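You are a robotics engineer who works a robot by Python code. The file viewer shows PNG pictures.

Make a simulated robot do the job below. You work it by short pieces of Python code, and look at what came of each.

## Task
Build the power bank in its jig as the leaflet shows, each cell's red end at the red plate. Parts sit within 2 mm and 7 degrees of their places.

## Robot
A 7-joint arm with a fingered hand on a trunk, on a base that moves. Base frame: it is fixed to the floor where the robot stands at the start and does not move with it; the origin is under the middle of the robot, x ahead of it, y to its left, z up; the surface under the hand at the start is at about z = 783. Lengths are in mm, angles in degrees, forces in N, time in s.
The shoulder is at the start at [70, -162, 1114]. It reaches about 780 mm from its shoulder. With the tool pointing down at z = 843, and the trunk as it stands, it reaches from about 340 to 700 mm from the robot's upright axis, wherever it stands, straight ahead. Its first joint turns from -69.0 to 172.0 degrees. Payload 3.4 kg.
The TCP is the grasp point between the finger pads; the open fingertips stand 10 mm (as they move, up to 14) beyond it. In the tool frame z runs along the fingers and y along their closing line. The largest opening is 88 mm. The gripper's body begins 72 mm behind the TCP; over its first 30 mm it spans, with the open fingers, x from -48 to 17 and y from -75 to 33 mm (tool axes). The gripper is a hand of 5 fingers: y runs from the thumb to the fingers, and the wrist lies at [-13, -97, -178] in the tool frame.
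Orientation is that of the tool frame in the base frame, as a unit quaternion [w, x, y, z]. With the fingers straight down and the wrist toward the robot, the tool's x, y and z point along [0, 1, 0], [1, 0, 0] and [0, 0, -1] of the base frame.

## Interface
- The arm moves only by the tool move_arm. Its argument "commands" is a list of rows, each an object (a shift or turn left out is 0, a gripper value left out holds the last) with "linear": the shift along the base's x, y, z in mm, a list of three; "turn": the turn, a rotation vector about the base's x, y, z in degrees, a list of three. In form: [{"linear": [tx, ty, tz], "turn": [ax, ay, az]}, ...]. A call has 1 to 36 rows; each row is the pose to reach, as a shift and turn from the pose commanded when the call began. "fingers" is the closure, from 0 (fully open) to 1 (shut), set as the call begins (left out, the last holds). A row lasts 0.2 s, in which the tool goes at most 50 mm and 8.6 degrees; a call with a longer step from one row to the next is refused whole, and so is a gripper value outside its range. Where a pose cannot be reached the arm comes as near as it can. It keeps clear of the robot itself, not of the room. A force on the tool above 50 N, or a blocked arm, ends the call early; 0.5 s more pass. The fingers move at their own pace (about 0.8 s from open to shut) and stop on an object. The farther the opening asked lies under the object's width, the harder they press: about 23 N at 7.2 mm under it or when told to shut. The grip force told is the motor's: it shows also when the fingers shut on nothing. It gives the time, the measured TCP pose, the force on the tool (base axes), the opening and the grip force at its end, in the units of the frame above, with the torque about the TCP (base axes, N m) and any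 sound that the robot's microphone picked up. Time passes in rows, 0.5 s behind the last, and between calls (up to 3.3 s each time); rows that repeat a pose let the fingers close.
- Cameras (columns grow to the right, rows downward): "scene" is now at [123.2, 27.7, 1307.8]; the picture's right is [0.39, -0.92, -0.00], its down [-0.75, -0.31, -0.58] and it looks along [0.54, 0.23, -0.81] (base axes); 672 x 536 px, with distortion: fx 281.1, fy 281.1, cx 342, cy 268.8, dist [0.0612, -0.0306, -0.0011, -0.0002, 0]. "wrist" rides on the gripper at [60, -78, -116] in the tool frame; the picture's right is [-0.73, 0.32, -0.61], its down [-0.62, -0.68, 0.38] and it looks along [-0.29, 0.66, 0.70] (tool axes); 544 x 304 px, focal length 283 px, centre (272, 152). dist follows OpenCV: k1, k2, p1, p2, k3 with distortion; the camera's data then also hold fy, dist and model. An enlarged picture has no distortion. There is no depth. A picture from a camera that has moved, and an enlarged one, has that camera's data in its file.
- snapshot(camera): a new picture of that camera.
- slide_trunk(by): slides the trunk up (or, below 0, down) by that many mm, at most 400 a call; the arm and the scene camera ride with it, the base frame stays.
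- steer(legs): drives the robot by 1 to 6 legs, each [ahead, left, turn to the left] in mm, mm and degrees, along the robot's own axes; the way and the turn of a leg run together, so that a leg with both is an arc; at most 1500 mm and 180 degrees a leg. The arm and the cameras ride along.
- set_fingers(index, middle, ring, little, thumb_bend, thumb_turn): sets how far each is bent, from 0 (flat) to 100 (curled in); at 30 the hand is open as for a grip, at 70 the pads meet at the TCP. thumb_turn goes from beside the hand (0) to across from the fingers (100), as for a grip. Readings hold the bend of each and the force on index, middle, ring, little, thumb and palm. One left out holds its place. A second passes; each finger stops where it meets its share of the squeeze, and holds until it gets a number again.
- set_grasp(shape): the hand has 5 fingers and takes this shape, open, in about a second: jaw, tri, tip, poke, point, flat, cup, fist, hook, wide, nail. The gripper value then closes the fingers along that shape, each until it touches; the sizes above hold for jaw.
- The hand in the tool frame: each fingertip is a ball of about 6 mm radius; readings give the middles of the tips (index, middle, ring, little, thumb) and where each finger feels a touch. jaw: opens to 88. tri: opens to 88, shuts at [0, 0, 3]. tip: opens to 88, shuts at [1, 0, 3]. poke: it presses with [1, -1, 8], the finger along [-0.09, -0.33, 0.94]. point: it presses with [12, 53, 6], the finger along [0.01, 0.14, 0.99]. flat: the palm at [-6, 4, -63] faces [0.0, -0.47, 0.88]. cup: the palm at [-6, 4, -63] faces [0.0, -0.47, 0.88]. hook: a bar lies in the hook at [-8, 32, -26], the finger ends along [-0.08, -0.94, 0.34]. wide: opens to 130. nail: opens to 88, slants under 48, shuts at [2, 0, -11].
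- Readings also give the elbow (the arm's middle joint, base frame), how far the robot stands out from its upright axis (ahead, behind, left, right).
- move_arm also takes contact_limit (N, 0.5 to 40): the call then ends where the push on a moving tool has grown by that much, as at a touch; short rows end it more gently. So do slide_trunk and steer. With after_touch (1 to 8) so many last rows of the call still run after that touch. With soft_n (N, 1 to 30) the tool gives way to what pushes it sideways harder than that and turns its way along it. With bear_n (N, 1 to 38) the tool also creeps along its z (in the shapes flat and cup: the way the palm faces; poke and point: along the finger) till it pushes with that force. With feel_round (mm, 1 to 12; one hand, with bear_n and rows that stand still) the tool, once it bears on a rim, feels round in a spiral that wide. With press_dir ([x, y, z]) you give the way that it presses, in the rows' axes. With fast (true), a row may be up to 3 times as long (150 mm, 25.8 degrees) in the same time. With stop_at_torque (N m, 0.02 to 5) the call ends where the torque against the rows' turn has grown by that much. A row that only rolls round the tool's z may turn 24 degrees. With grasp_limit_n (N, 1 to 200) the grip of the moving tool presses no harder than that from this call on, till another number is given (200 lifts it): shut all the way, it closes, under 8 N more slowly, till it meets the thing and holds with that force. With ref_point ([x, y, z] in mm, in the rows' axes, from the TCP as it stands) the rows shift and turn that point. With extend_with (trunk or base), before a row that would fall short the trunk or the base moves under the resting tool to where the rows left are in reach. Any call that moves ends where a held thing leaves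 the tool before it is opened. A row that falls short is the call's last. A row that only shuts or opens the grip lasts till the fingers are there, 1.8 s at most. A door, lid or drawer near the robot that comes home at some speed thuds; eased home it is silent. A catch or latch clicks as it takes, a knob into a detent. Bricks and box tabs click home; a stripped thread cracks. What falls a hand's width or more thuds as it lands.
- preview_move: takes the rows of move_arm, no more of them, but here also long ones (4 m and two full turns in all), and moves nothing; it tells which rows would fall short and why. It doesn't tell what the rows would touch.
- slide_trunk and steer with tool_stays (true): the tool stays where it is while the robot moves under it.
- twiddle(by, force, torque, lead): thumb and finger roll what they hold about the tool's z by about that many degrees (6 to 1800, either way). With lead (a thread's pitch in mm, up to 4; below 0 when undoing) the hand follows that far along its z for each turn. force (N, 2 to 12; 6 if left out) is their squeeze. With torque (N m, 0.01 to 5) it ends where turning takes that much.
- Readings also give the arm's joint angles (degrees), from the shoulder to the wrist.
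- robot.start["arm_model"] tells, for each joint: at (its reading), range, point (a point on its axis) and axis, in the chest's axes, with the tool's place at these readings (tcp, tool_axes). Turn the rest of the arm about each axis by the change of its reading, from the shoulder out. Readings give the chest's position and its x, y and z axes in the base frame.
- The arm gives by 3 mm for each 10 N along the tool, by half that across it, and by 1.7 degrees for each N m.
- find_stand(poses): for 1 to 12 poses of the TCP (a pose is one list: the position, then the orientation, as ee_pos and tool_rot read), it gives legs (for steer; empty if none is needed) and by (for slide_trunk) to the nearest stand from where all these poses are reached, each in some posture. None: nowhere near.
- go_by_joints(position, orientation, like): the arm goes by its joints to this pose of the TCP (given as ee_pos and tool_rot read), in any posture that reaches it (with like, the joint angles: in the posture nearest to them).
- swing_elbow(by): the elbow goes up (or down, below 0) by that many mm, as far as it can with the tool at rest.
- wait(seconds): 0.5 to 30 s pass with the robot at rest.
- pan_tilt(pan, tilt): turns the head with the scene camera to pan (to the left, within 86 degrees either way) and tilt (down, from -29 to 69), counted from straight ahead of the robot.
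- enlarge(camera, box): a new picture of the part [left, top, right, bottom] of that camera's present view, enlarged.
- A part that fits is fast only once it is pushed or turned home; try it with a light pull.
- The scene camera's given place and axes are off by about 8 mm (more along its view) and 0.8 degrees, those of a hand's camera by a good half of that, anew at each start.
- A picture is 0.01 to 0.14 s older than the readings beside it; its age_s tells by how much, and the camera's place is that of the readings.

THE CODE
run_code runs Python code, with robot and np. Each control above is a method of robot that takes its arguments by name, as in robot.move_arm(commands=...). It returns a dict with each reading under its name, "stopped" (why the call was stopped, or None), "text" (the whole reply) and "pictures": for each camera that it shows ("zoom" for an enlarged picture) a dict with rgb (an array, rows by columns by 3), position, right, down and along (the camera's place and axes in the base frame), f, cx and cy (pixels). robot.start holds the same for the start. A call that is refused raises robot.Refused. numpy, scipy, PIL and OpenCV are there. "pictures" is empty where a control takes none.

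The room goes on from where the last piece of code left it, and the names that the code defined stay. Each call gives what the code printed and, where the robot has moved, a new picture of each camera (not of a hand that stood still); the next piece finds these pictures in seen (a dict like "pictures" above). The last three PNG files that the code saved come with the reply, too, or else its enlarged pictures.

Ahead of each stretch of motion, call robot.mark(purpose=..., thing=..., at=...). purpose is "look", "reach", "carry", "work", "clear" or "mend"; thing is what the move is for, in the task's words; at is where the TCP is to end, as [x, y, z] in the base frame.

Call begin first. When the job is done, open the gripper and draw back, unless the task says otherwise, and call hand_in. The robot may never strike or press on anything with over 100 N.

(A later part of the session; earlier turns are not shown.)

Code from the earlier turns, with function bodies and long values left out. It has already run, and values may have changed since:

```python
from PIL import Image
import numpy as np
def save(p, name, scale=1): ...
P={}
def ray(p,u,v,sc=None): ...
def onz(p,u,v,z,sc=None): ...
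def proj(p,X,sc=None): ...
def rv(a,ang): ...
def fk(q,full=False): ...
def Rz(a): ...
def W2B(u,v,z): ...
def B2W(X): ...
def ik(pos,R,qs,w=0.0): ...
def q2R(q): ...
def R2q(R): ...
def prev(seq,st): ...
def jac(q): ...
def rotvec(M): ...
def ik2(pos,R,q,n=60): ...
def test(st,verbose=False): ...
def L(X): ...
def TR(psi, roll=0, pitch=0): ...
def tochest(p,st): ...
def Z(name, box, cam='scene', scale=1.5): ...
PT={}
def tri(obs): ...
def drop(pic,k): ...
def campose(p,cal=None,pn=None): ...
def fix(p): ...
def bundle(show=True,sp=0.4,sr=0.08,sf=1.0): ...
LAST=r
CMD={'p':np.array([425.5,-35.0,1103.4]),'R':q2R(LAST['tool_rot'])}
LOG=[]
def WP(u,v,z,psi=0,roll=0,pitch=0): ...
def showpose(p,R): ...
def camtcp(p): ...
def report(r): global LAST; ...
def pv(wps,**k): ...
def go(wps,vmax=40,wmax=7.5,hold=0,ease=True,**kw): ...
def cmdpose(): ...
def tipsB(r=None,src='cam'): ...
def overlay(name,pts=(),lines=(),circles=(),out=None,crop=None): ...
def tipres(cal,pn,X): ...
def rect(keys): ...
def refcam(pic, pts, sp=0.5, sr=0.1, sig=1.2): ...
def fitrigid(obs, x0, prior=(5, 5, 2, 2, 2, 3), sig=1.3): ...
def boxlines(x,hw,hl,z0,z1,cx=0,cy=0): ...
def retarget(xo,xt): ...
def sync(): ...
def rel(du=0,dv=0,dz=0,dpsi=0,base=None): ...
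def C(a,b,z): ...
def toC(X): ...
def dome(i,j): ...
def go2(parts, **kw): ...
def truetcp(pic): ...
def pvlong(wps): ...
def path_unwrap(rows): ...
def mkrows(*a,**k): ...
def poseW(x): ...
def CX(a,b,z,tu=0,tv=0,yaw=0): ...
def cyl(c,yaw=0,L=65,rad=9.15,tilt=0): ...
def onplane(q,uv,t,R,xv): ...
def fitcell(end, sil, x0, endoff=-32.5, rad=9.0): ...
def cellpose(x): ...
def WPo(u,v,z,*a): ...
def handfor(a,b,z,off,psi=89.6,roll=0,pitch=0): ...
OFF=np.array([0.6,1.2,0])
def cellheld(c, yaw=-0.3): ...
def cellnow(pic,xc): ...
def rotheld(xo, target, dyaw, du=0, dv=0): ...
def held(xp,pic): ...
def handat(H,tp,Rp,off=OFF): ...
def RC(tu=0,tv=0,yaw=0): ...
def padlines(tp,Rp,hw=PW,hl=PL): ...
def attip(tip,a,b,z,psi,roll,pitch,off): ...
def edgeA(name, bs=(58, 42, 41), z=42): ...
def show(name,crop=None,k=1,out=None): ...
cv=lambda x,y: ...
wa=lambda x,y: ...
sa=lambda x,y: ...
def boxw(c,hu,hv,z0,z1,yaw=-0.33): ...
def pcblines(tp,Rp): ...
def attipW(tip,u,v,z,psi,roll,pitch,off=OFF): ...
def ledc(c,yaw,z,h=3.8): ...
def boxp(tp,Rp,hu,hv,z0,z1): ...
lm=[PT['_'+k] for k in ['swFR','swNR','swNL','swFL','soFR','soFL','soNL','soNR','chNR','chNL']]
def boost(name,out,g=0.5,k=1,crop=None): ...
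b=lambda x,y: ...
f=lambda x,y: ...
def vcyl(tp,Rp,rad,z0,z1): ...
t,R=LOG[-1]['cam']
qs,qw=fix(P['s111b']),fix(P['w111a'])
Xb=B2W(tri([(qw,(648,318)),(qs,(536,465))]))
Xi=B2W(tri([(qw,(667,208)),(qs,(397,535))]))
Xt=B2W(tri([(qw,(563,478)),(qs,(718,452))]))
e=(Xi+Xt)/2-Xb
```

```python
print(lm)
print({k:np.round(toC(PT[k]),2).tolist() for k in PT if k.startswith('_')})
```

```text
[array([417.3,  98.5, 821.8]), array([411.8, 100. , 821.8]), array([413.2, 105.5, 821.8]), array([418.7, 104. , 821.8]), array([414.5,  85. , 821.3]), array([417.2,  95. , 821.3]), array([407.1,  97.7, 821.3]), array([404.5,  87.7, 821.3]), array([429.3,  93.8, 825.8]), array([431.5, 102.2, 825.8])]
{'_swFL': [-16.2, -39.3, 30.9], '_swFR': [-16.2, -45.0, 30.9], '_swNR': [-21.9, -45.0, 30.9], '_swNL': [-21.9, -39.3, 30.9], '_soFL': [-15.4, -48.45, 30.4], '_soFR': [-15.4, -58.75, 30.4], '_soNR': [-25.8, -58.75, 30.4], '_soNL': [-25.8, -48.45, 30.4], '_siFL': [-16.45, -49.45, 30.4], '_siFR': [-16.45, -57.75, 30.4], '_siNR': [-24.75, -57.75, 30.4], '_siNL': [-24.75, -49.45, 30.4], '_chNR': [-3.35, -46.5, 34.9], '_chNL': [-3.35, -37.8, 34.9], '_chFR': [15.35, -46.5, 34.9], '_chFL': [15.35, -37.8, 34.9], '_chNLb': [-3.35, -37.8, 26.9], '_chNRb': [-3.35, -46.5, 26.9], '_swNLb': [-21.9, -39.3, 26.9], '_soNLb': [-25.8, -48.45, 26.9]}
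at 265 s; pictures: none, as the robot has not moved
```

```python
print(OFF, showpose(CMD['p'],CMD['R']))
print(LAST['text'])
print(B2W(C(-19.05,-42.15,27.9)), B2W(C(-19.05,-42.15,48.2)))
Z('w113a',[205,160,315,290],'wrist',2.2)
tp,Rp=poseW([192.4,212.2,782.1,0,0,17])
overlay('w113a',lines=boxp(tp,Rp,4.3,4.3,0,4.4)+vcyl(tp,Rp,3.75,4.4,20.3),out='o1')
Z('s113a',[356,238,398,278],'scene',1.8)
overlay('s113a',pts=[PT[k] for k in ['_swFL','_swFR','_swNR','_swNL','_soFL','_soFR','_soNR','_soNL','iwRf','iwRn','CNRo','wNRf']],out='o2')
Image.fromarray(robot.snapshot(camera='scene')['pictures']['scene']['rgb']).resize((1344,1072),Image.LANCZOS).save('o3.png')
```

```text
[0.6 1.2 0. ] [192.8 213.7 802.2  88.2  -3.   -3. ]
time: 265.4
ee_pos: [687.3, 301.1, 800.5]
tool_rot: [0.032, 0.144, 0.989, 0.024]
wrist_force: [0.0, -0.9, 1.1]
mean force: [-0.05, 0.11, 0.19]
ft_torque: [0.01, 0.0, 0.01]
finger_gap: 4.3
gripper_force: 3.2
shape: tip
bend: [67.0, 96.0, 98.0, 99.0, 67.0, 100.0]
finger forces: [2.9, 0.0, 0.1, 0.1, 2.7, 0.1]
fingertips: [[0.7, 8.1, 4.0], [-7.2, -3.1, -44.6], [-21.0, -4.6, -49.8], [-30.0, -5.7, -54.7], [0.1, -8.8, 1.8]]
touch: [[1.4, 4.9, 2.2], -, -, -, [0.5, -4.4, 2.7]]
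joint angles: [75.7, -1.9, -91.5, 32.0, 121.9, -58.5, -75.7]
elbow: [402.9, 166.9, 1035.0]
joints allow a turn about the tool's z of: [30.0, 0.0]
trunk travel left (down, up): [-596.0, 344.0]
robot x, y, heading: [106.4, 407.4, -20.7]
stands out: [642.0, 261.0, 261.0, 261.0]
chest position: [107.4, 409.0, 1111.3]
chest axes: [[0.935, -0.3546, -0.0012], [0.3546, 0.935, 0.0007], [0.0009, -0.0011, 1.0]]
head pan, tilt: [-15.1, 57.1]
[-20.1 -47.6 818.8] [-20.1 -47.6 839.1]
at 265 s; pictures: s113a.png, o2.png, o3.png
```

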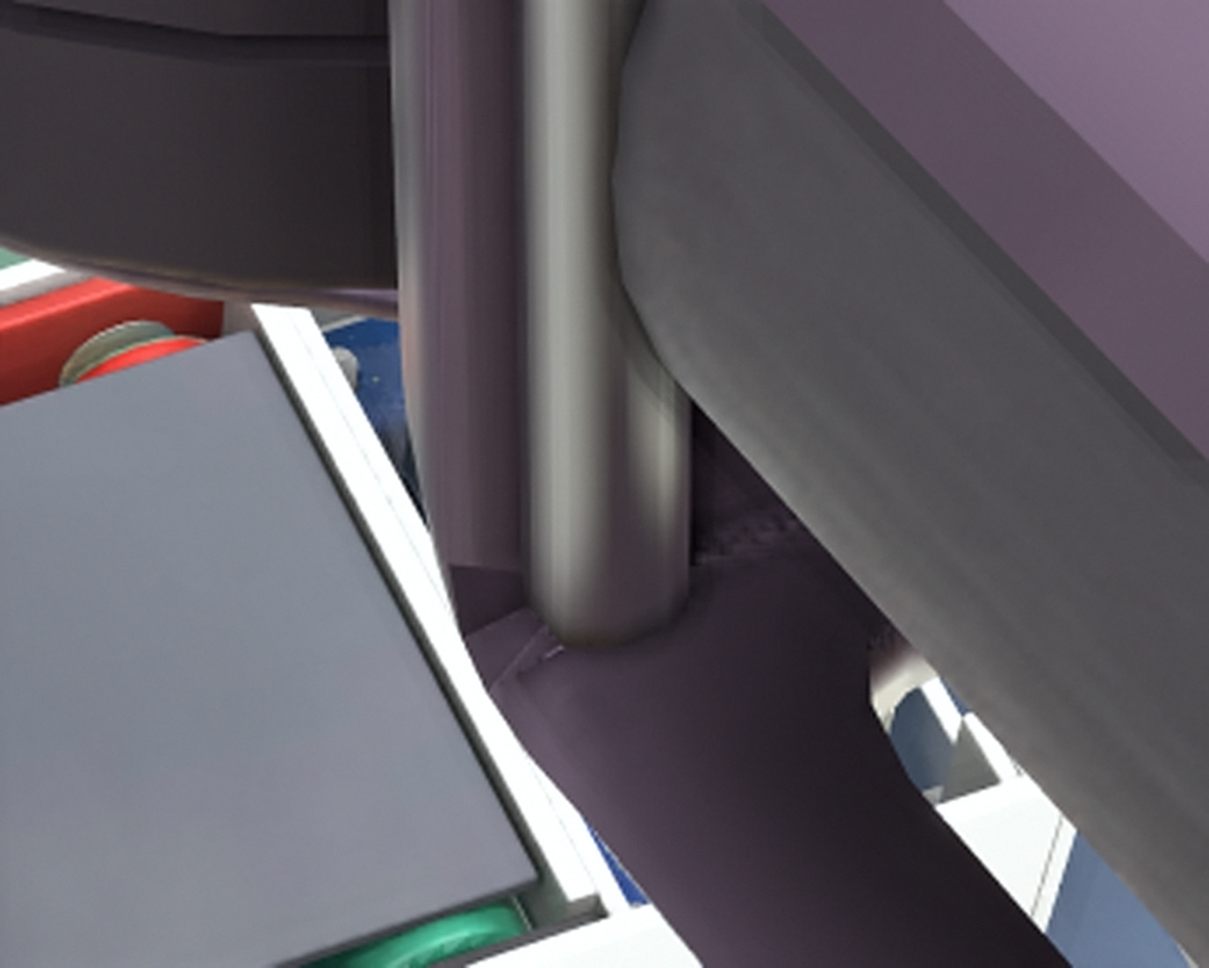

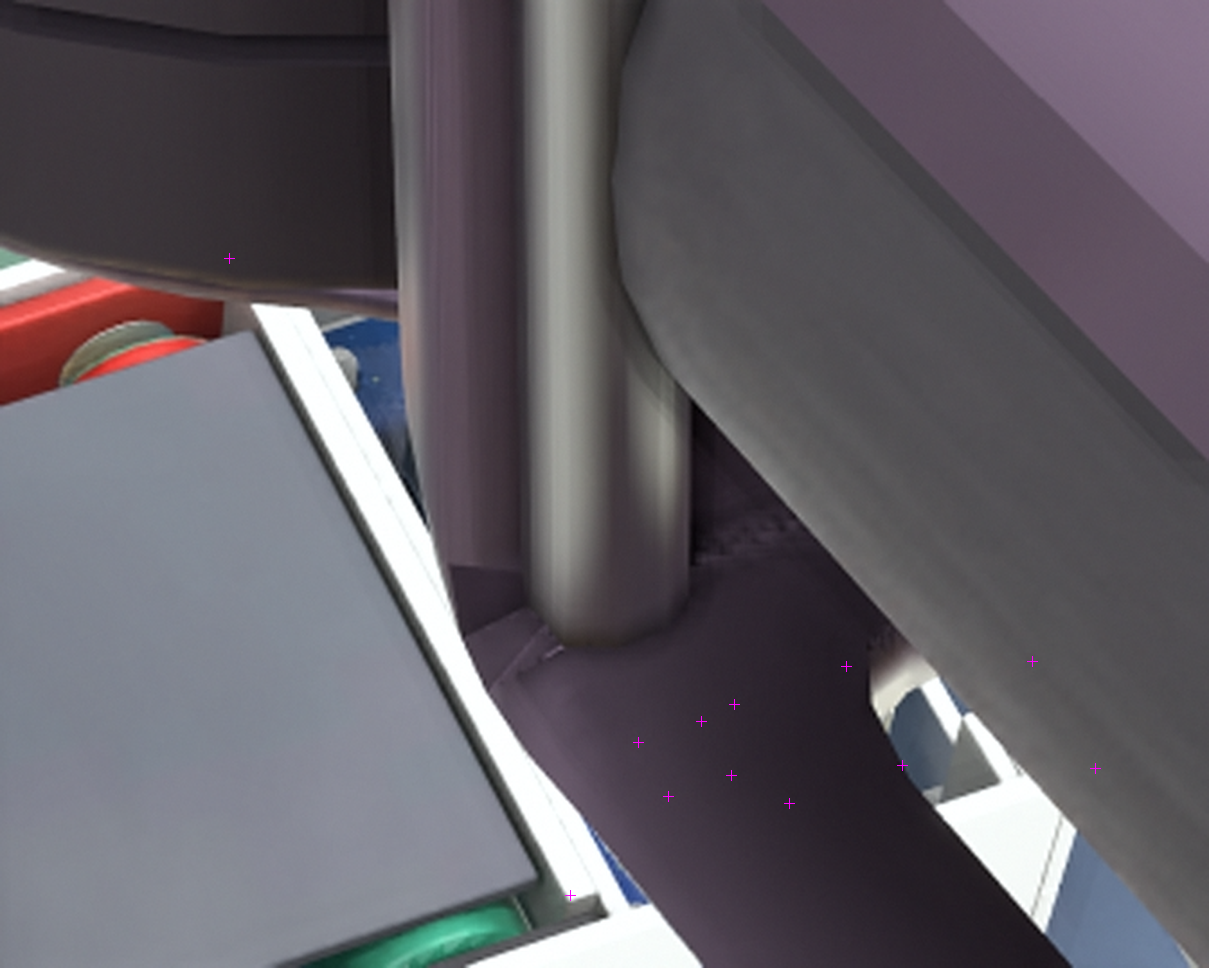

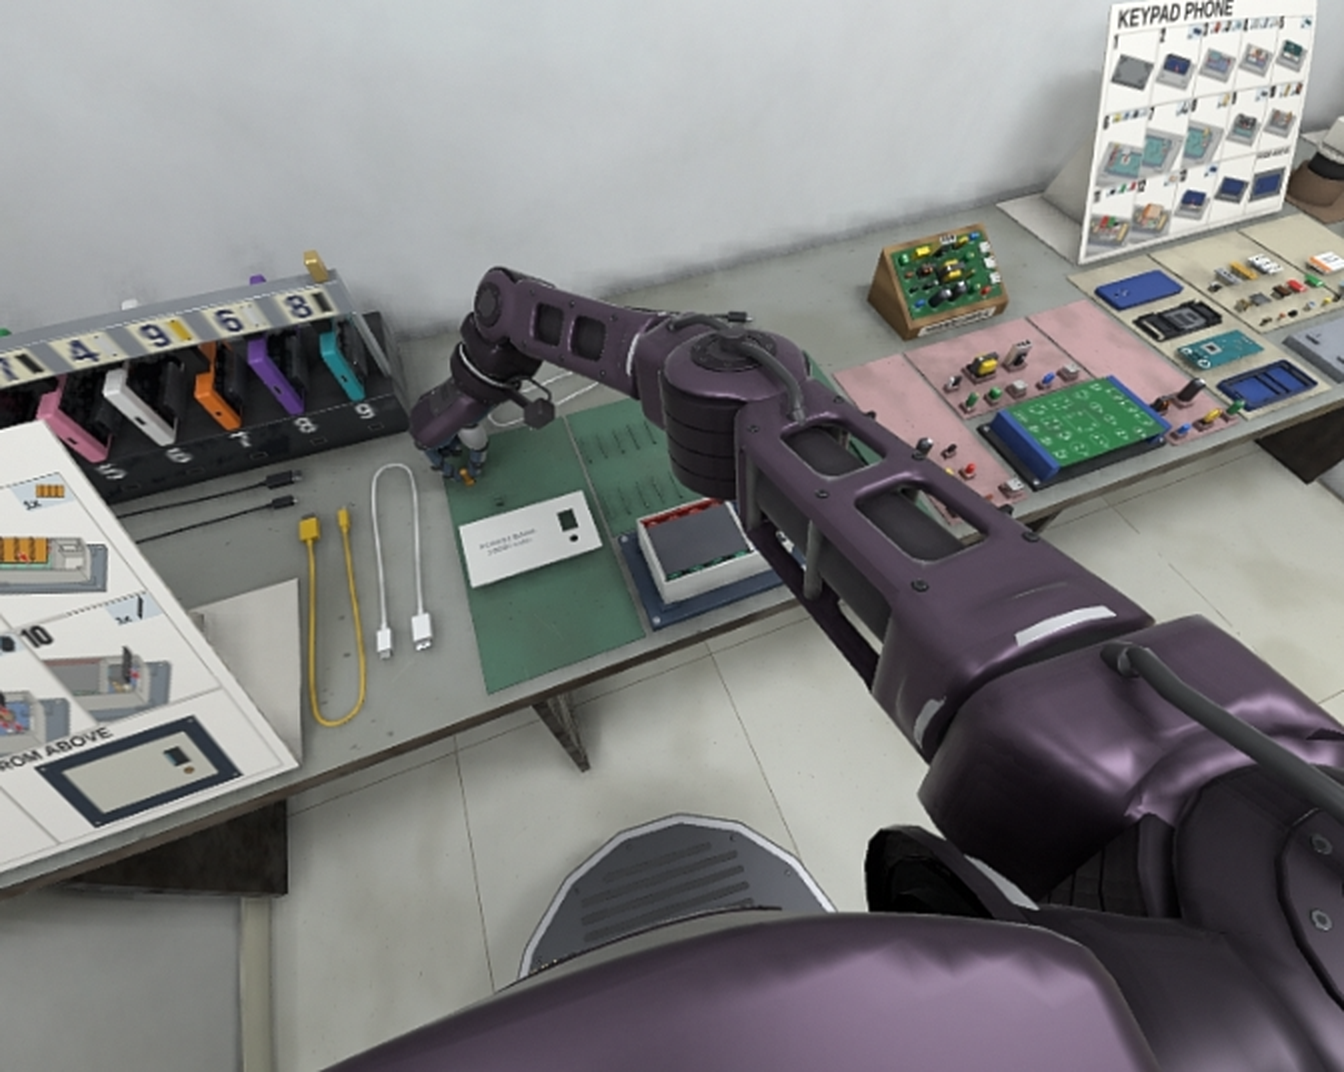

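View /tmp

```text
4.0K	/tmp
```

```python
import os; print(os.getcwd())
tp,Rp=poseW([192.4,212.2,782.1,0,0,17])
overlay('w113a',lines=boxp(tp,Rp,4.3,4.3,0,4.4)+vcyl(tp,Rp,3.75,4.4,20.3),out='o1')
H=held([192.4,212.2,782.1,0,0,17],'w113a'); print(H)
tp,Rp=poseW(CX(-19.05,-42.15,38))
w=handat(H,tp,Rp,off=[0,1.7,0]); print(showpose(*w))
```

```text
/workdir/runs/start0
(array([ 1.6, -2. , 17.9]), array([[-0.9,  0.3, -0.1],
       [ 0.3,  0.9,  0.1],
       [ 0.1,  0. , -1. ]]))
[-19.2 -45.3 847.   70.7  -3.1  -3.4]
at 265 s; pictures: o1.png
```

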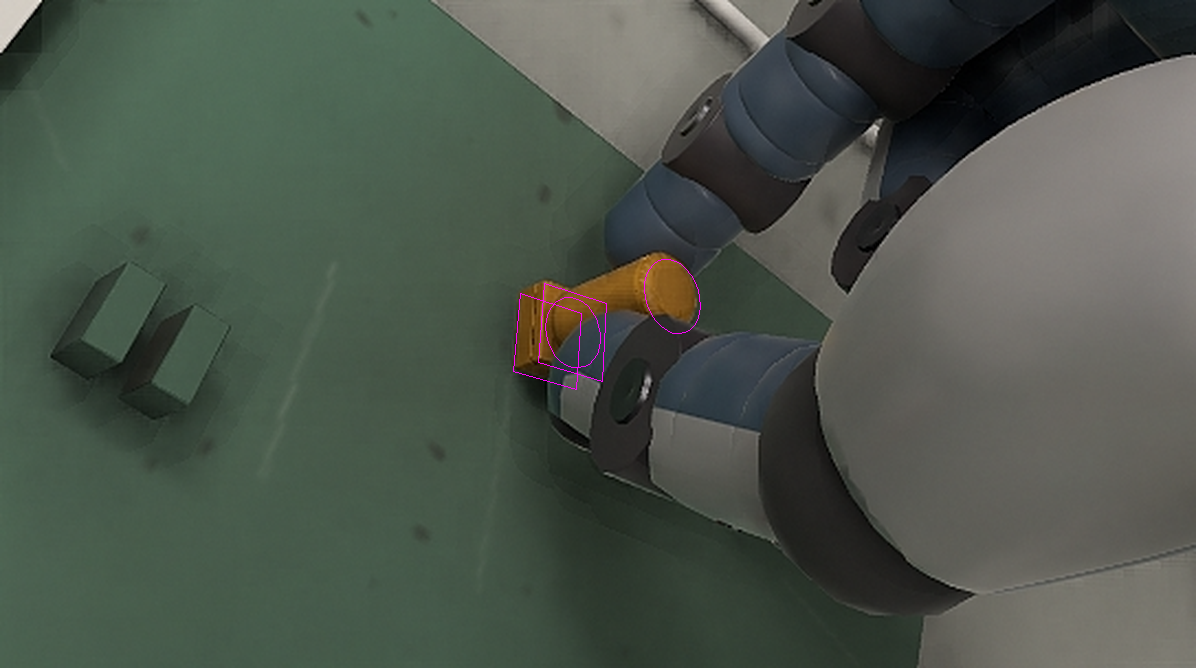

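```python
tp,Rp=poseW(CX(-19.05,-42.15,40))
w=handat(H,tp,Rp,off=[0,1.7,0.8]); s=showpose(*w); print(s)
robot.mark(purpose='carry',thing='button',at=[float(x) for x in handat(H,*poseW(CX(-19.05,-42.15,28)),off=[0,1.7,0])[0]])
parts=[([rel(0,0,14)],dict(vmax=8,wmax=5,ease=True)),
       ([WP(175,195,850,86,-3,-3),WP(90,95,882,80,-3,-3.2),WP(5,-20,880,73,-3.1,-3.4),WP(s[0],s[1],868,*s[3:]),w],dict(vmax=30,wmax=5,ease=True,hold=1))]
r=go2(parts)
Z('w114a',[205,160,315,290],'wrist',2.2)
Z('s114a',[356,238,398,278],'scene',1.8)
```

```text
[-19.2 -45.3 849.8  70.7  -3.1  -3.4]
t 270.3 stopped: None
 cmd  [-19.2 -45.3 849.8  70.7  -3.1  -3.4]
 read [-19.2 -43.9 850.4  70.7  -3.2  -3.5]
 cam  [-19.7 -45.8 849.7  70.7  -3.2  -3.8]
 F(work) [-0.4 -0.1 -0.3] gap 4.2 grip 2.5 ff [2.5, 0.0, 0.1, 0.1, 2.7, 0.0] q [88.0, 71.9, -106.9, 118.7, 105.9, -38.9, -44.9] chest z 1113.1
 tips [[0.7, 8.1, 4.0], [-6.8, -2.7, -45.1], [-20.7, -3.9, -51.1], [-29.6, -5.8, -55.9], [0.1, -8.8, 1.8]]
 > touch: [[0.9, 3.0, 2.8], -, -, -, [0.3, -4.3, 2.6]]
 > joints allow a turn about the tool's z of: [20.0, -170.0]
at 270 s; pictures: scene, wrist, w114a.png, s114a.png
```

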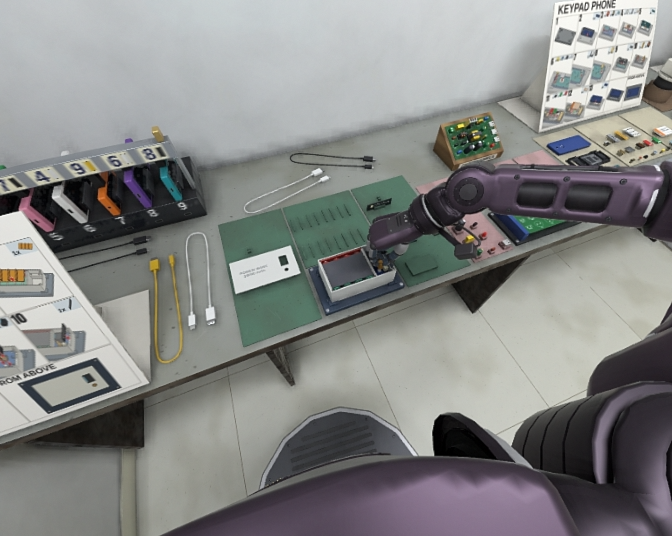

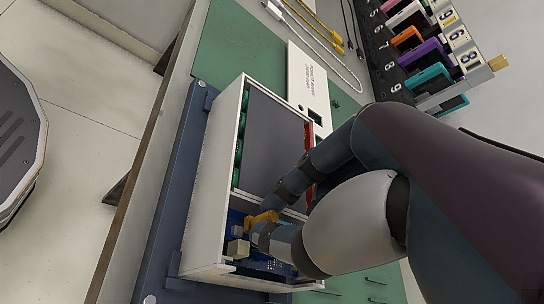

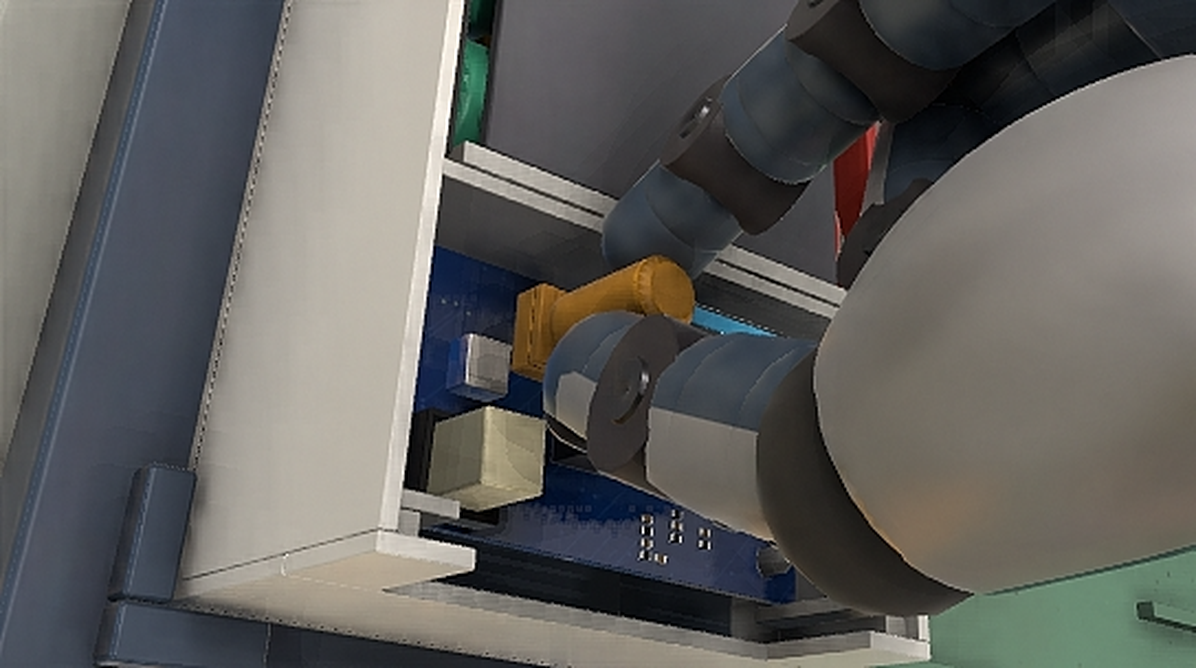

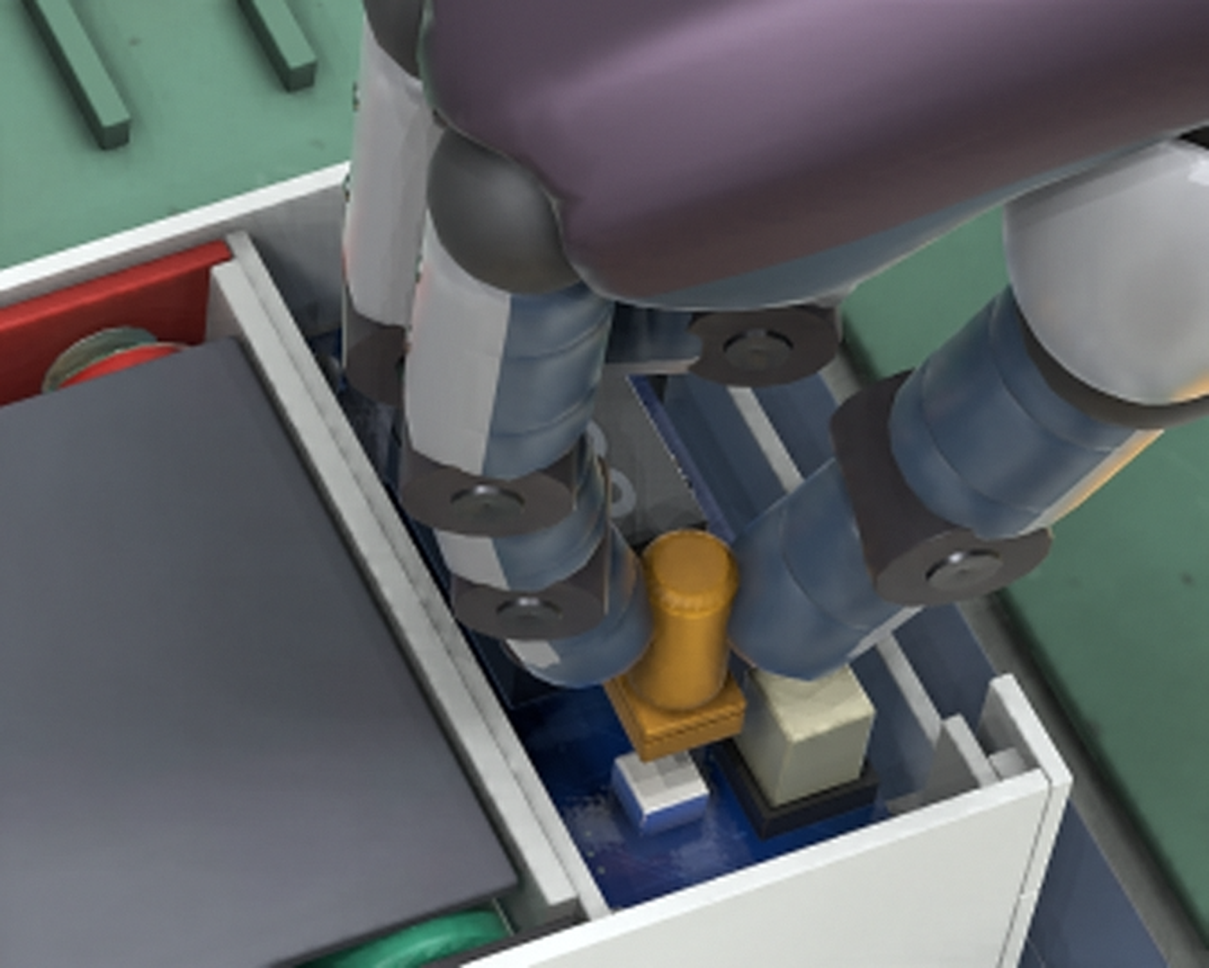

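```python
Z('w114b',[228,205,282,262],'wrist',2.2)
Z('s114b',[372,258,389,273],'scene',1.6)
print(P['w114b']['rgb'].shape,P['s114b']['rgb'].shape)
for n in ['w114b','s114b']:
    print(n,{k:proj(fix(P[n]),PT[k]).round(0).tolist() for k in ['_swFL','_swFR','_swNR','_swNL','_swNLb','_soFL','_soNL','_soNR','_soNLb','CNRo','wNRf','iwRn']})
```

```text
(304, 544, 3) (538, 672, 3)
w114b {'_swFL': [475.0, 278.0], '_swFR': [465.0, 391.0], '_swNR': [371.0, 365.0], '_swNL': [383.0, 251.0], '_swNLb': [336.0, 269.0], '_soFL': [466.0, 467.0], '_soNL': [291.0, 421.0], '_soNR': [264.0, 648.0], '_soNLb': [249.0, 436.0], 'CNRo': [161.0, 753.0], 'wNRf': [386.0, 797.0], 'iwRn': [361.0, -191.0]}
s114b {'_swFL': [470.0, 510.0], '_swFR': [531.0, 489.0], '_swNR': [560.0, 542.0], '_swNL': [499.0, 563.0], '_swNLb': [494.0, 588.0], '_soFL': [563.0, 472.0], '_soNL': [617.0, 569.0], '_soNR': [727.0, 531.0], '_soNLb': [612.0, 591.0], 'CNRo': [914.0, 534.0], 'wNRf': [853.0, 430.0], 'iwRn': [403.0, 658.0]}
at 270 s; pictures: w114b.png, s114b.png
```

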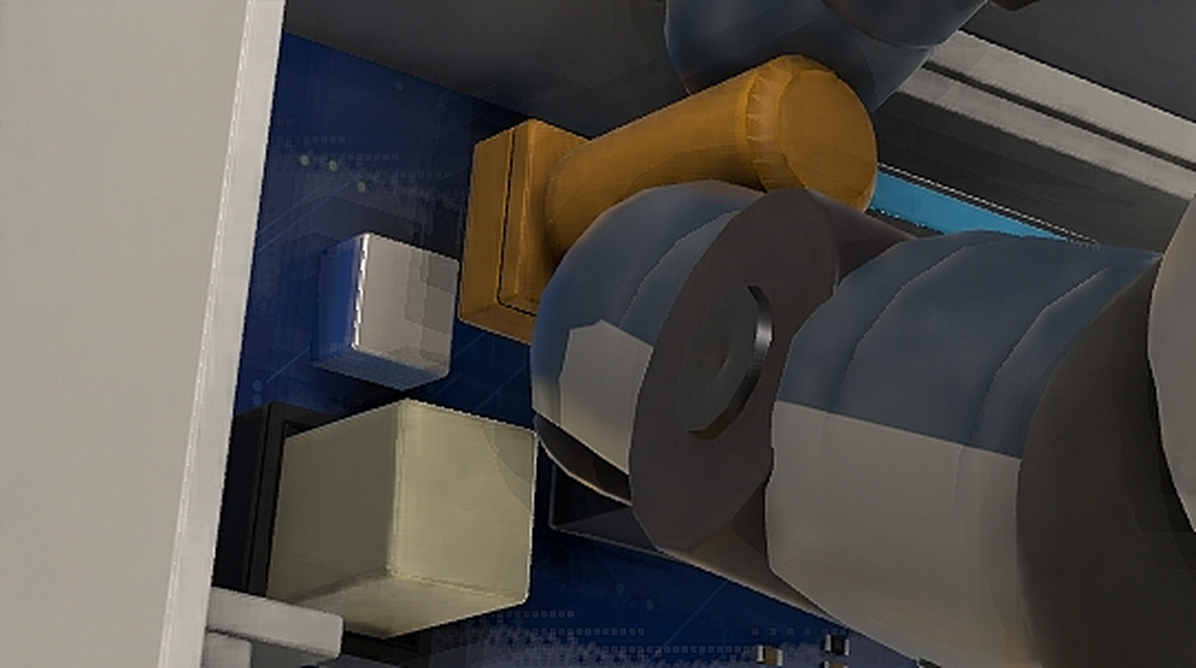

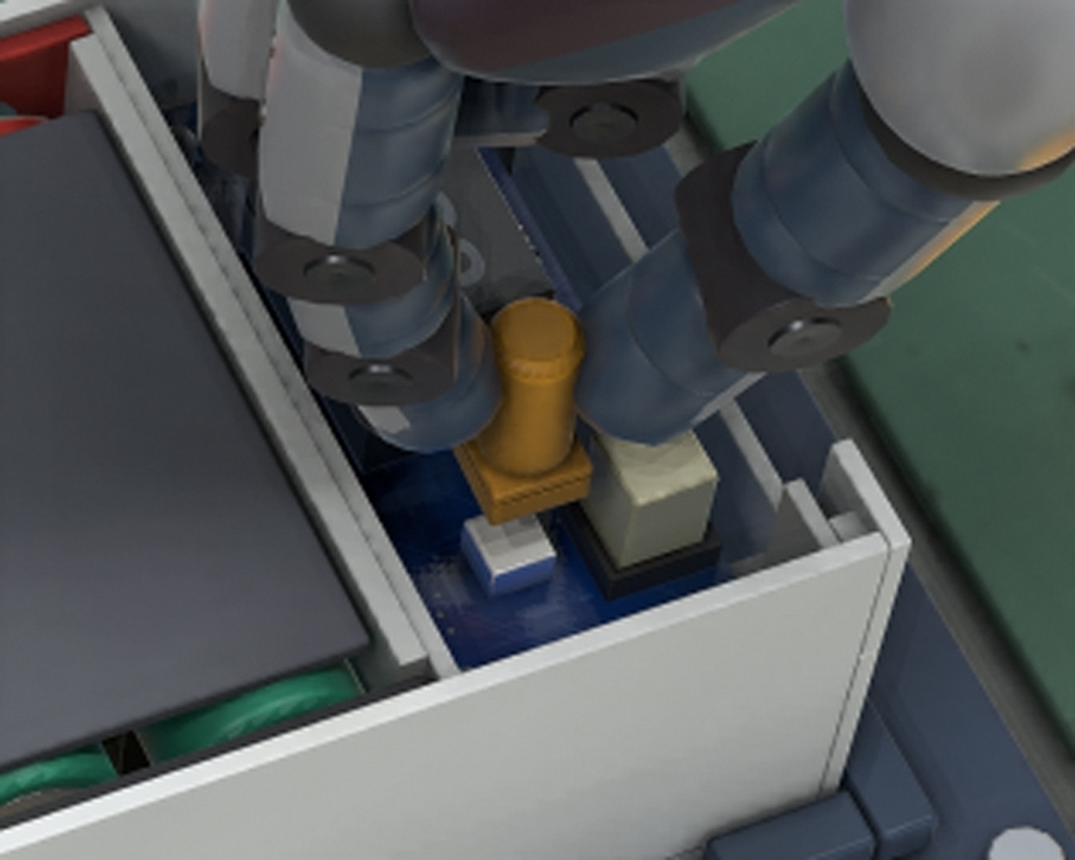

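```python
refcam('w114b',{'_swNL':(366,233),'_swFL':(459,261),'_swFR':(449,374),'_swNR':(355,347),'_swNLb':(320,252),'_soNL':(274,404)},sp=0.8,sig=1.5)
refcam('s114b',{'_swFL':(465,521),'_swNL':(494,574),'_swNR':(555,553),'_soNL':(612,580),'_soNR':(722,542),'CNRo':(910,545),'wNRf':(849,440)},sp=0.8)
obs=[('w114b',(-4.3,4.3,0),(474,144)),('w114b',(-4.3,-4.3,0),(459,319)),('w114b',(-4.3,4.3,4.4),(534,119)),('w114b',(0,0,20.3),(826,138)),
     ('s114b',(-4.3,4.3,0),(494,526)),('s114b',(4.3*-1,-4.3,0),(587,495)),('s114b',(0,0,20.3),(538,330))]
xb=fitrigid(obs,CX(-19.05,-42.15,40),prior=(3,3,3,4,4,6),sig=2)
tp,Rp=poseW(xb); print(toC(tp),toC(tp+Rp@[0,0,20.3]))
overlay('w114b',lines=boxp(tp,Rp,4.3,4.3,0,4.4)+vcyl(tp,Rp,3.75,4.4,20.3),pts=[PT[k] for k in ['_swFL','_swFR','_swNR','_swNL']],out='o1')
overlay('s114b',lines=boxp(tp,Rp,4.3,4.3,0,4.4)+vcyl(tp,Rp,3.75,4.4,20.3),pts=[PT[k] for k in ['_swFL','_swFR','_swNR','_swNL']],out='o2')
```

```text
refcam ('wrist', 157) [ 0.61 -0.79  0.19 -0.02 -0.03 -0.04] before [17.  17.5 15.9 17.2 16.  17.4 16.2 18.3 16.4 16.6 16.5 17.4] after [ 0.8  0.2 -0.1  0.2 -0.3  0.  -0.3  0.7  0.3 -0.4 -0.3 -0.6]
refcam ('scene', 157) [ 0.31 -0.41 -0.16 -0.05 -0.05 -0.05] before [  5.  -11.4   5.  -11.4   5.3 -11.2   4.9 -11.1   5.1 -10.6   4.  -10.7   3.9  -9.6] after [ 0.1 -0.5  0.2 -0.4  0.6 -0.3  0.2 -0.2  0.4  0.2 -0.6  0.1 -0.8  1.1]
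fit [-19.73 -47.36 831.73  -1.79   0.62  -1.95] +- [0.1  0.1  0.13 0.37 0.39 0.92] res [ 0.6  0.  -0.6  0.6 -1.7 -0.7  1.2  0.1 -1.8 -0.5  0.7 -0.9  0.6  0.9]
[-18.7 -41.9  40.8] [-18.5 -41.3  61.1]
at 270 s; pictures: o1.png, o2.png
```

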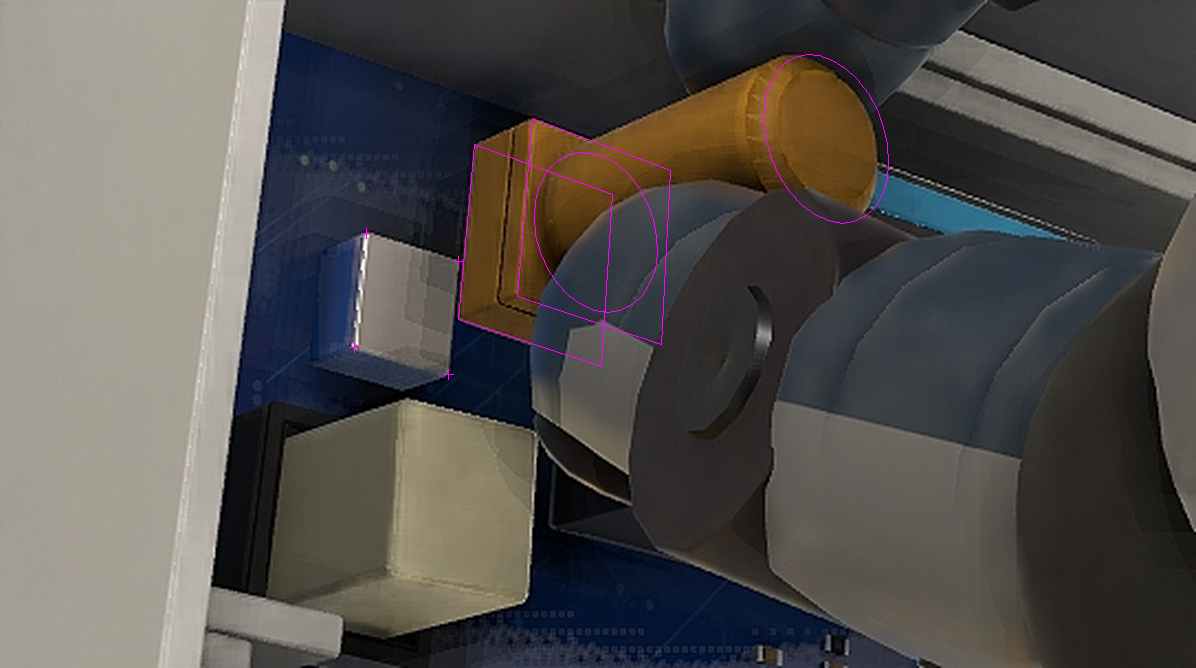

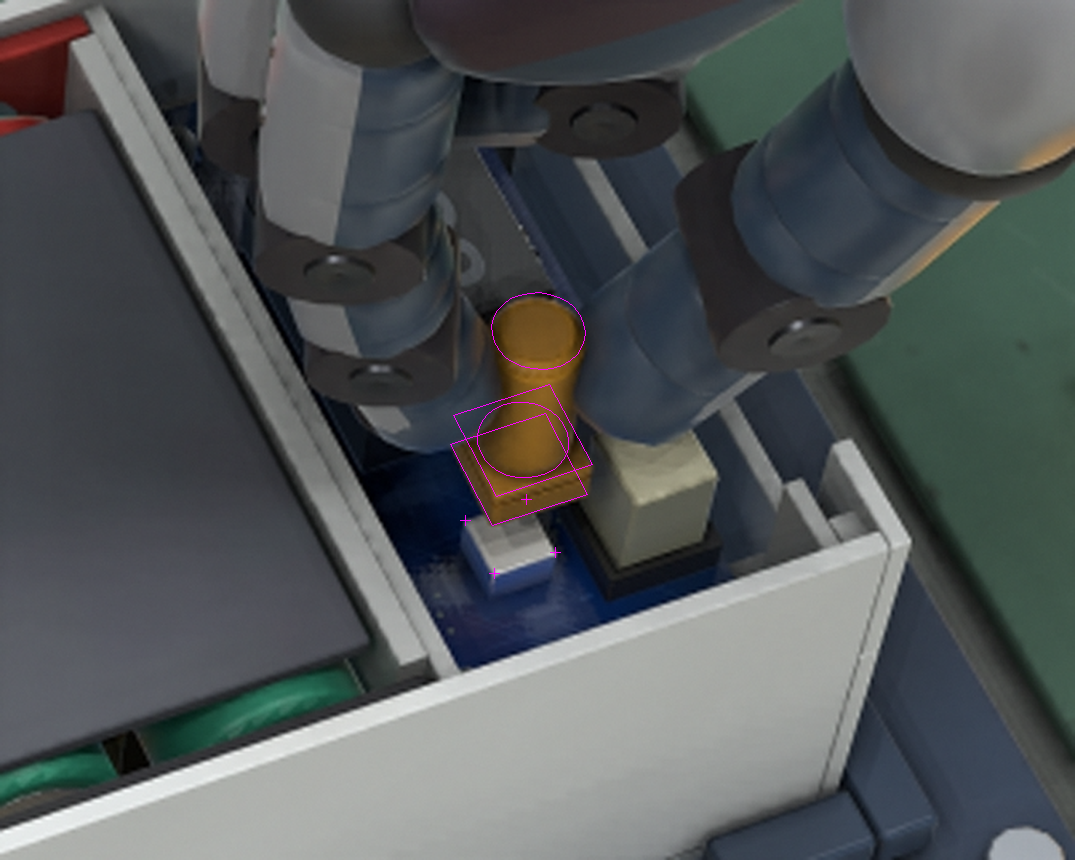

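```python
w=retarget(xb,CX(-19.05,-42.15,32.6,-0.5,0,0)); print(showpose(*w))
r=go2([([w],dict(vmax=3,wmax=2,ease=True,hold=1))],contact_limit=2.5)
Z('w115b',[228,205,282,262],'wrist',2.2)
Z('s115b',[372,258,389,273],'scene',1.6)
for n in ['w115b','s115b']:
    print(n,{k:proj(fix(P[n]),PT[k]).round(0).tolist() for k in ['_swFL','_swFR','_swNR','_swNL','_swNLb','_soFL','_soNL','_soNR','_soNLb','CNRo','wNRf','iwRn']})
```

```text
[-19.8 -45.9 841.6  72.3  -3.2  -4.8]
t 271.6 stopped: None
 cmd  [-19.8 -45.9 841.6  72.3  -3.2  -4.8]
 read [-19.7 -45.3 842.8  72.1  -3.1  -5. ]
 cam  [-18.7 -46.6 841.8  72.1  -3.2  -5.1]
 F(work) [-0.9 -0.5  0.6] gap 4.2 grip 3.2 ff [3.2, 0.1, 0.1, 0.1, 3.9, 0.1] q [85.8, 71.8, -106.5, 117.4, 108.7, -37.6, -49.9] chest z 1113.1
 tips [[0.7, 8.1, 4.0], [-6.8, -2.7, -45.1], [-20.7, -3.9, -51.1], [-29.6, -5.8, -55.9], [0.1, -8.8, 1.8]]
 > touch: [[0.2, 4.6, 4.3], -, -, -, [2.1, -6.8, 4.5]]
 > joints allow a turn about the tool's z of: [20.0, -170.0]
w115b {'_swFL': [555.0, 232.0], '_swFR': [545.0, 347.0], '_swNR': [451.0, 316.0], '_swNL': [462.0, 200.0], '_swNLb': [412.0, 221.0], '_soFL': [546.0, 425.0], '_soNL': [369.0, 370.0], '_soNR': [343.0, 601.0], '_soNLb': [324.0, 387.0], 'CNRo': [252.0, 684.0], 'wNRf': [481.0, 740.0], 'iwRn': [447.0, -265.0]}
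s115b {'_swFL': [469.0, 509.0], '_swFR': [530.0, 489.0], '_swNR': [560.0, 542.0], '_swNL': [498.0, 562.0], '_swNLb': [493.0, 588.0], '_soFL': [563.0, 472.0], '_soNL': [616.0, 569.0], '_soNR': [726.0, 531.0], '_soNLb': [611.0, 591.0], 'CNRo': [913.0, 534.0], 'wNRf': [852.0, 430.0], 'iwRn': [403.0, 658.0]}
at 272 s; pictures: scene, wrist, w115b.png, s115b.png
```

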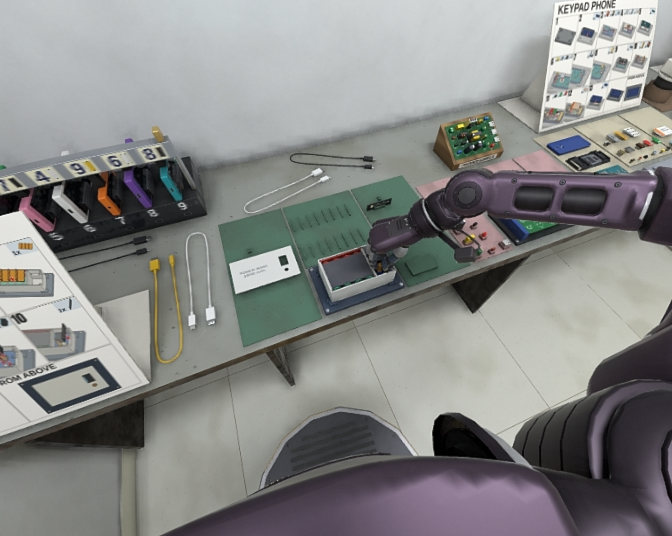

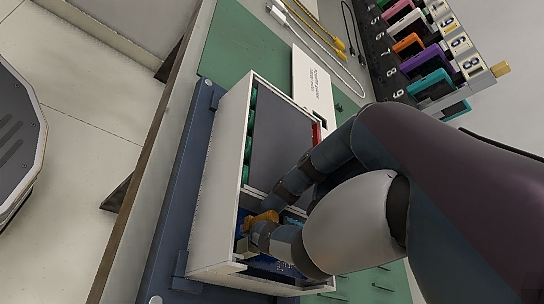

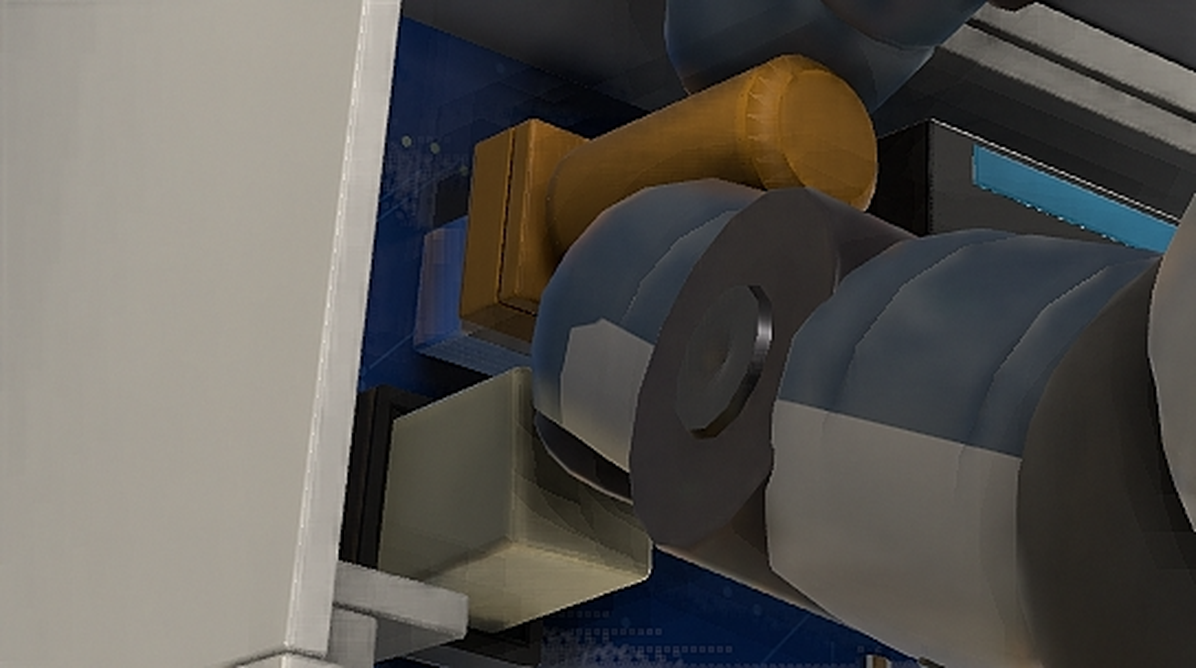

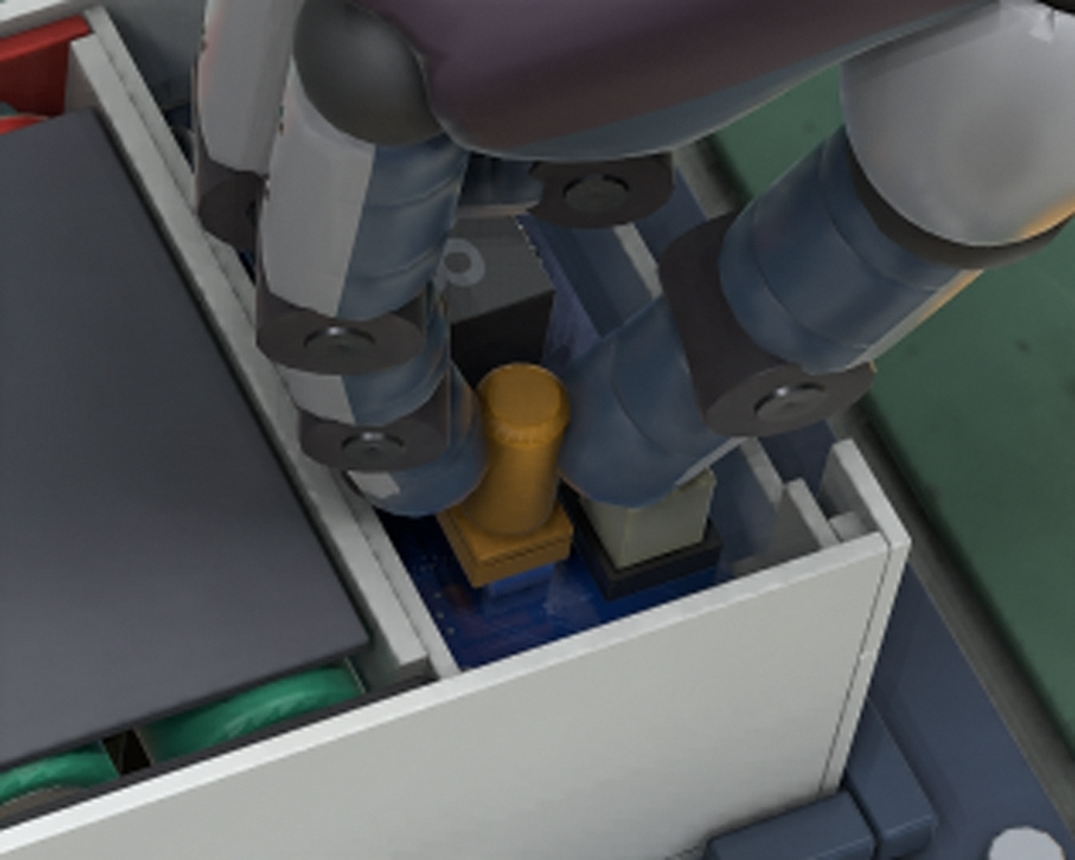

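```python
PT['_ledNL']=tri([(P['w114b'],(404,400)),(P['s114b'],(634,507))]) if False else tri([(fix(P['w114b']),(404,400)),(fix(P['s114b']),(634,507))])
PT['_ledNR']=tri([(fix(P['w114b']),(388,574)),(fix(P['s114b']),(717,478))])
print(toC(PT['_ledNL']),toC(PT['_ledNR']))
PT['_swNRb']=C(-21.9,-45.0,26.9)
print(proj(fix(P['w114b']),PT['_swNRb']),proj(fix(P['w114b']),PT['_ledNL']),proj(fix(P['w114b']),PT['_ledNR']),proj(fix(P['w114b']),PT['_soNL']))
boost('w115b','o1',0.6,2,(300,100,700,500))
boost('w114b','o2',0.6,2,(200,100,600,500))
```

```text
[-24.6 -49.8  39.4] [-24.6 -57.5  39.3]
[307.5 364.6] [402.3 399.6] [386.5 573.6] [273.7 403.4]
at 272 s; pictures: o1.png, o2.png
```

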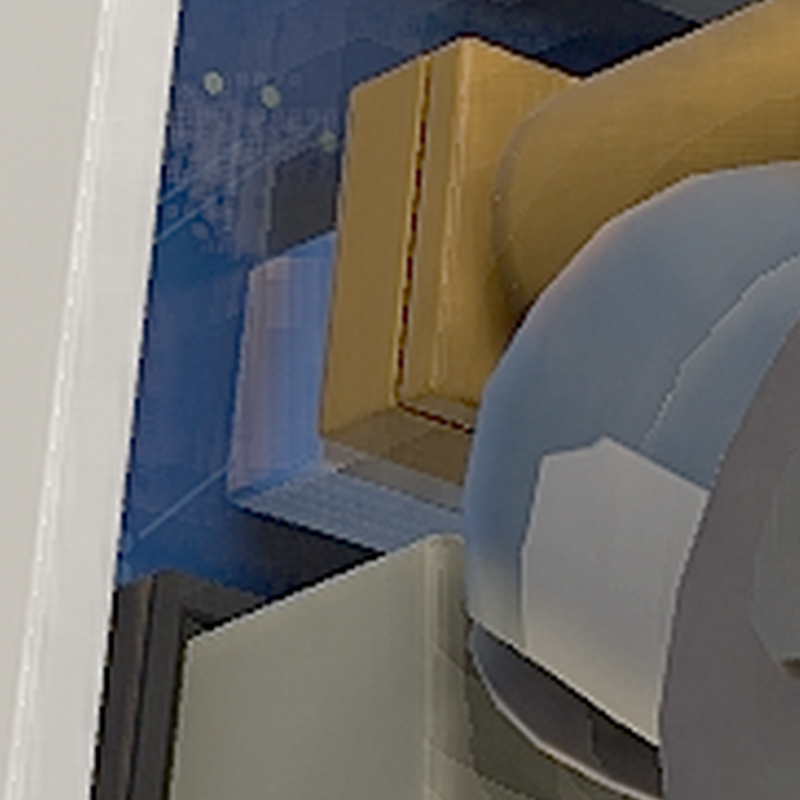

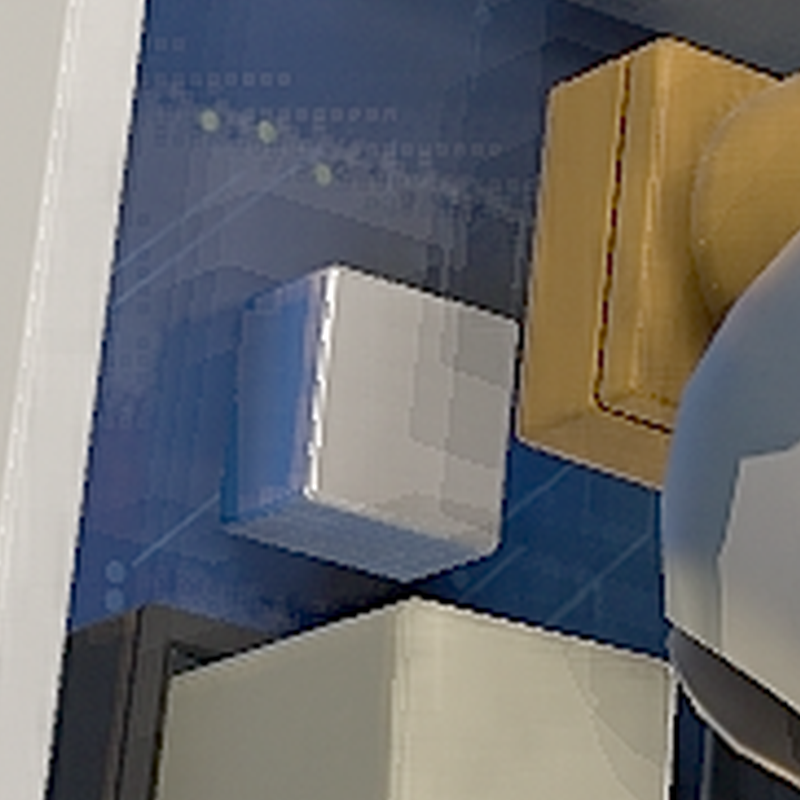

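```python
refcam('w115b',{'_swNLb':(423,232),'_swNRb':(411,349),'_soNL':(378,386),'_ledNL':(518,367),'_ledNR':(510,541)},sp=0.8,sig=1.5)
refcam('s115b',{'_soNL':(612,580),'_soNR':(722,542),'CNRo':(910,545),'wNRf':(849,440)},sp=0.8)
obs=[('w115b',(-4.3,4.3,0),(475,144)),('w115b',(-4.3,-4.3,0),(460,319)),('w115b',(-4.3,4.3,4.4),(535,119)),('w115b',(0,0,20.3),(827,138)),
     ('s115b',(-4.3,4.3,0),(477,588)),('s115b',(4.3*-1,-4.3,0),(568,556)),('s115b',(0,0,20.3),(524,396))]
xb=fitrigid(obs,CX(-19.05,-42.15,33),prior=(3,3,3,4,4,6),sig=2)
tp,Rp=poseW(xb); 
with np.printoptions(precision=2): print(toC(tp),toC(tp+Rp@[0,0,20.3]))
overlay('w115b',lines=boxp(tp,Rp,4.3,4.3,0,4.4)+vcyl(tp,Rp,3.75,4.4,20.3),pts=[PT[k] for k in ['_swFL','_swFR','_swNR','_swNL']],out='o1')
overlay('s115b',lines=boxp(tp,Rp,4.3,4.3,0,4.4)+vcyl(tp,Rp,3.75,4.4,20.3),pts=[PT[k] for k in ['_swFL','_swFR','_swNR','_swNL']],out='o2')
```

```text
refcam ('wrist', 158) [-1.32 -0.19  0.62  0.23 -0.03 -0.02] before [-11.  -11.1 -11.2 -13.2  -9.  -15.9 -10.8  -6.2 -17.1  -2.2] after [-0.1 -0.4  0.2 -3.2  3.4 -6.1  1.   3.2 -4.3  5.8]
refcam ('scene', 158) [ 0.28 -0.33 -0.03 -0.05 -0.03 -0.01] before [  4.2 -11.4   4.4 -10.9   3.2 -11.1   3.2  -9.9] after [ 0.5 -0.7  0.7 -0.1 -0.5 -0.2 -0.6  0.9]
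fit [-19.97 -46.52 823.27  -0.5    0.69  -0.64] +- [0.1  0.1  0.12 0.38 0.39 0.93] res [-0.1  0.3 -1.  -1.  -2.5 -0.3 -1.1 -0.3 -1.6 -2.9  0.6 -2.6  0.1 -3.3]
[-18.91 -41.06  32.37] [-18.67 -40.88  52.66]
at 272 s; pictures: o1.png, o2.png
```

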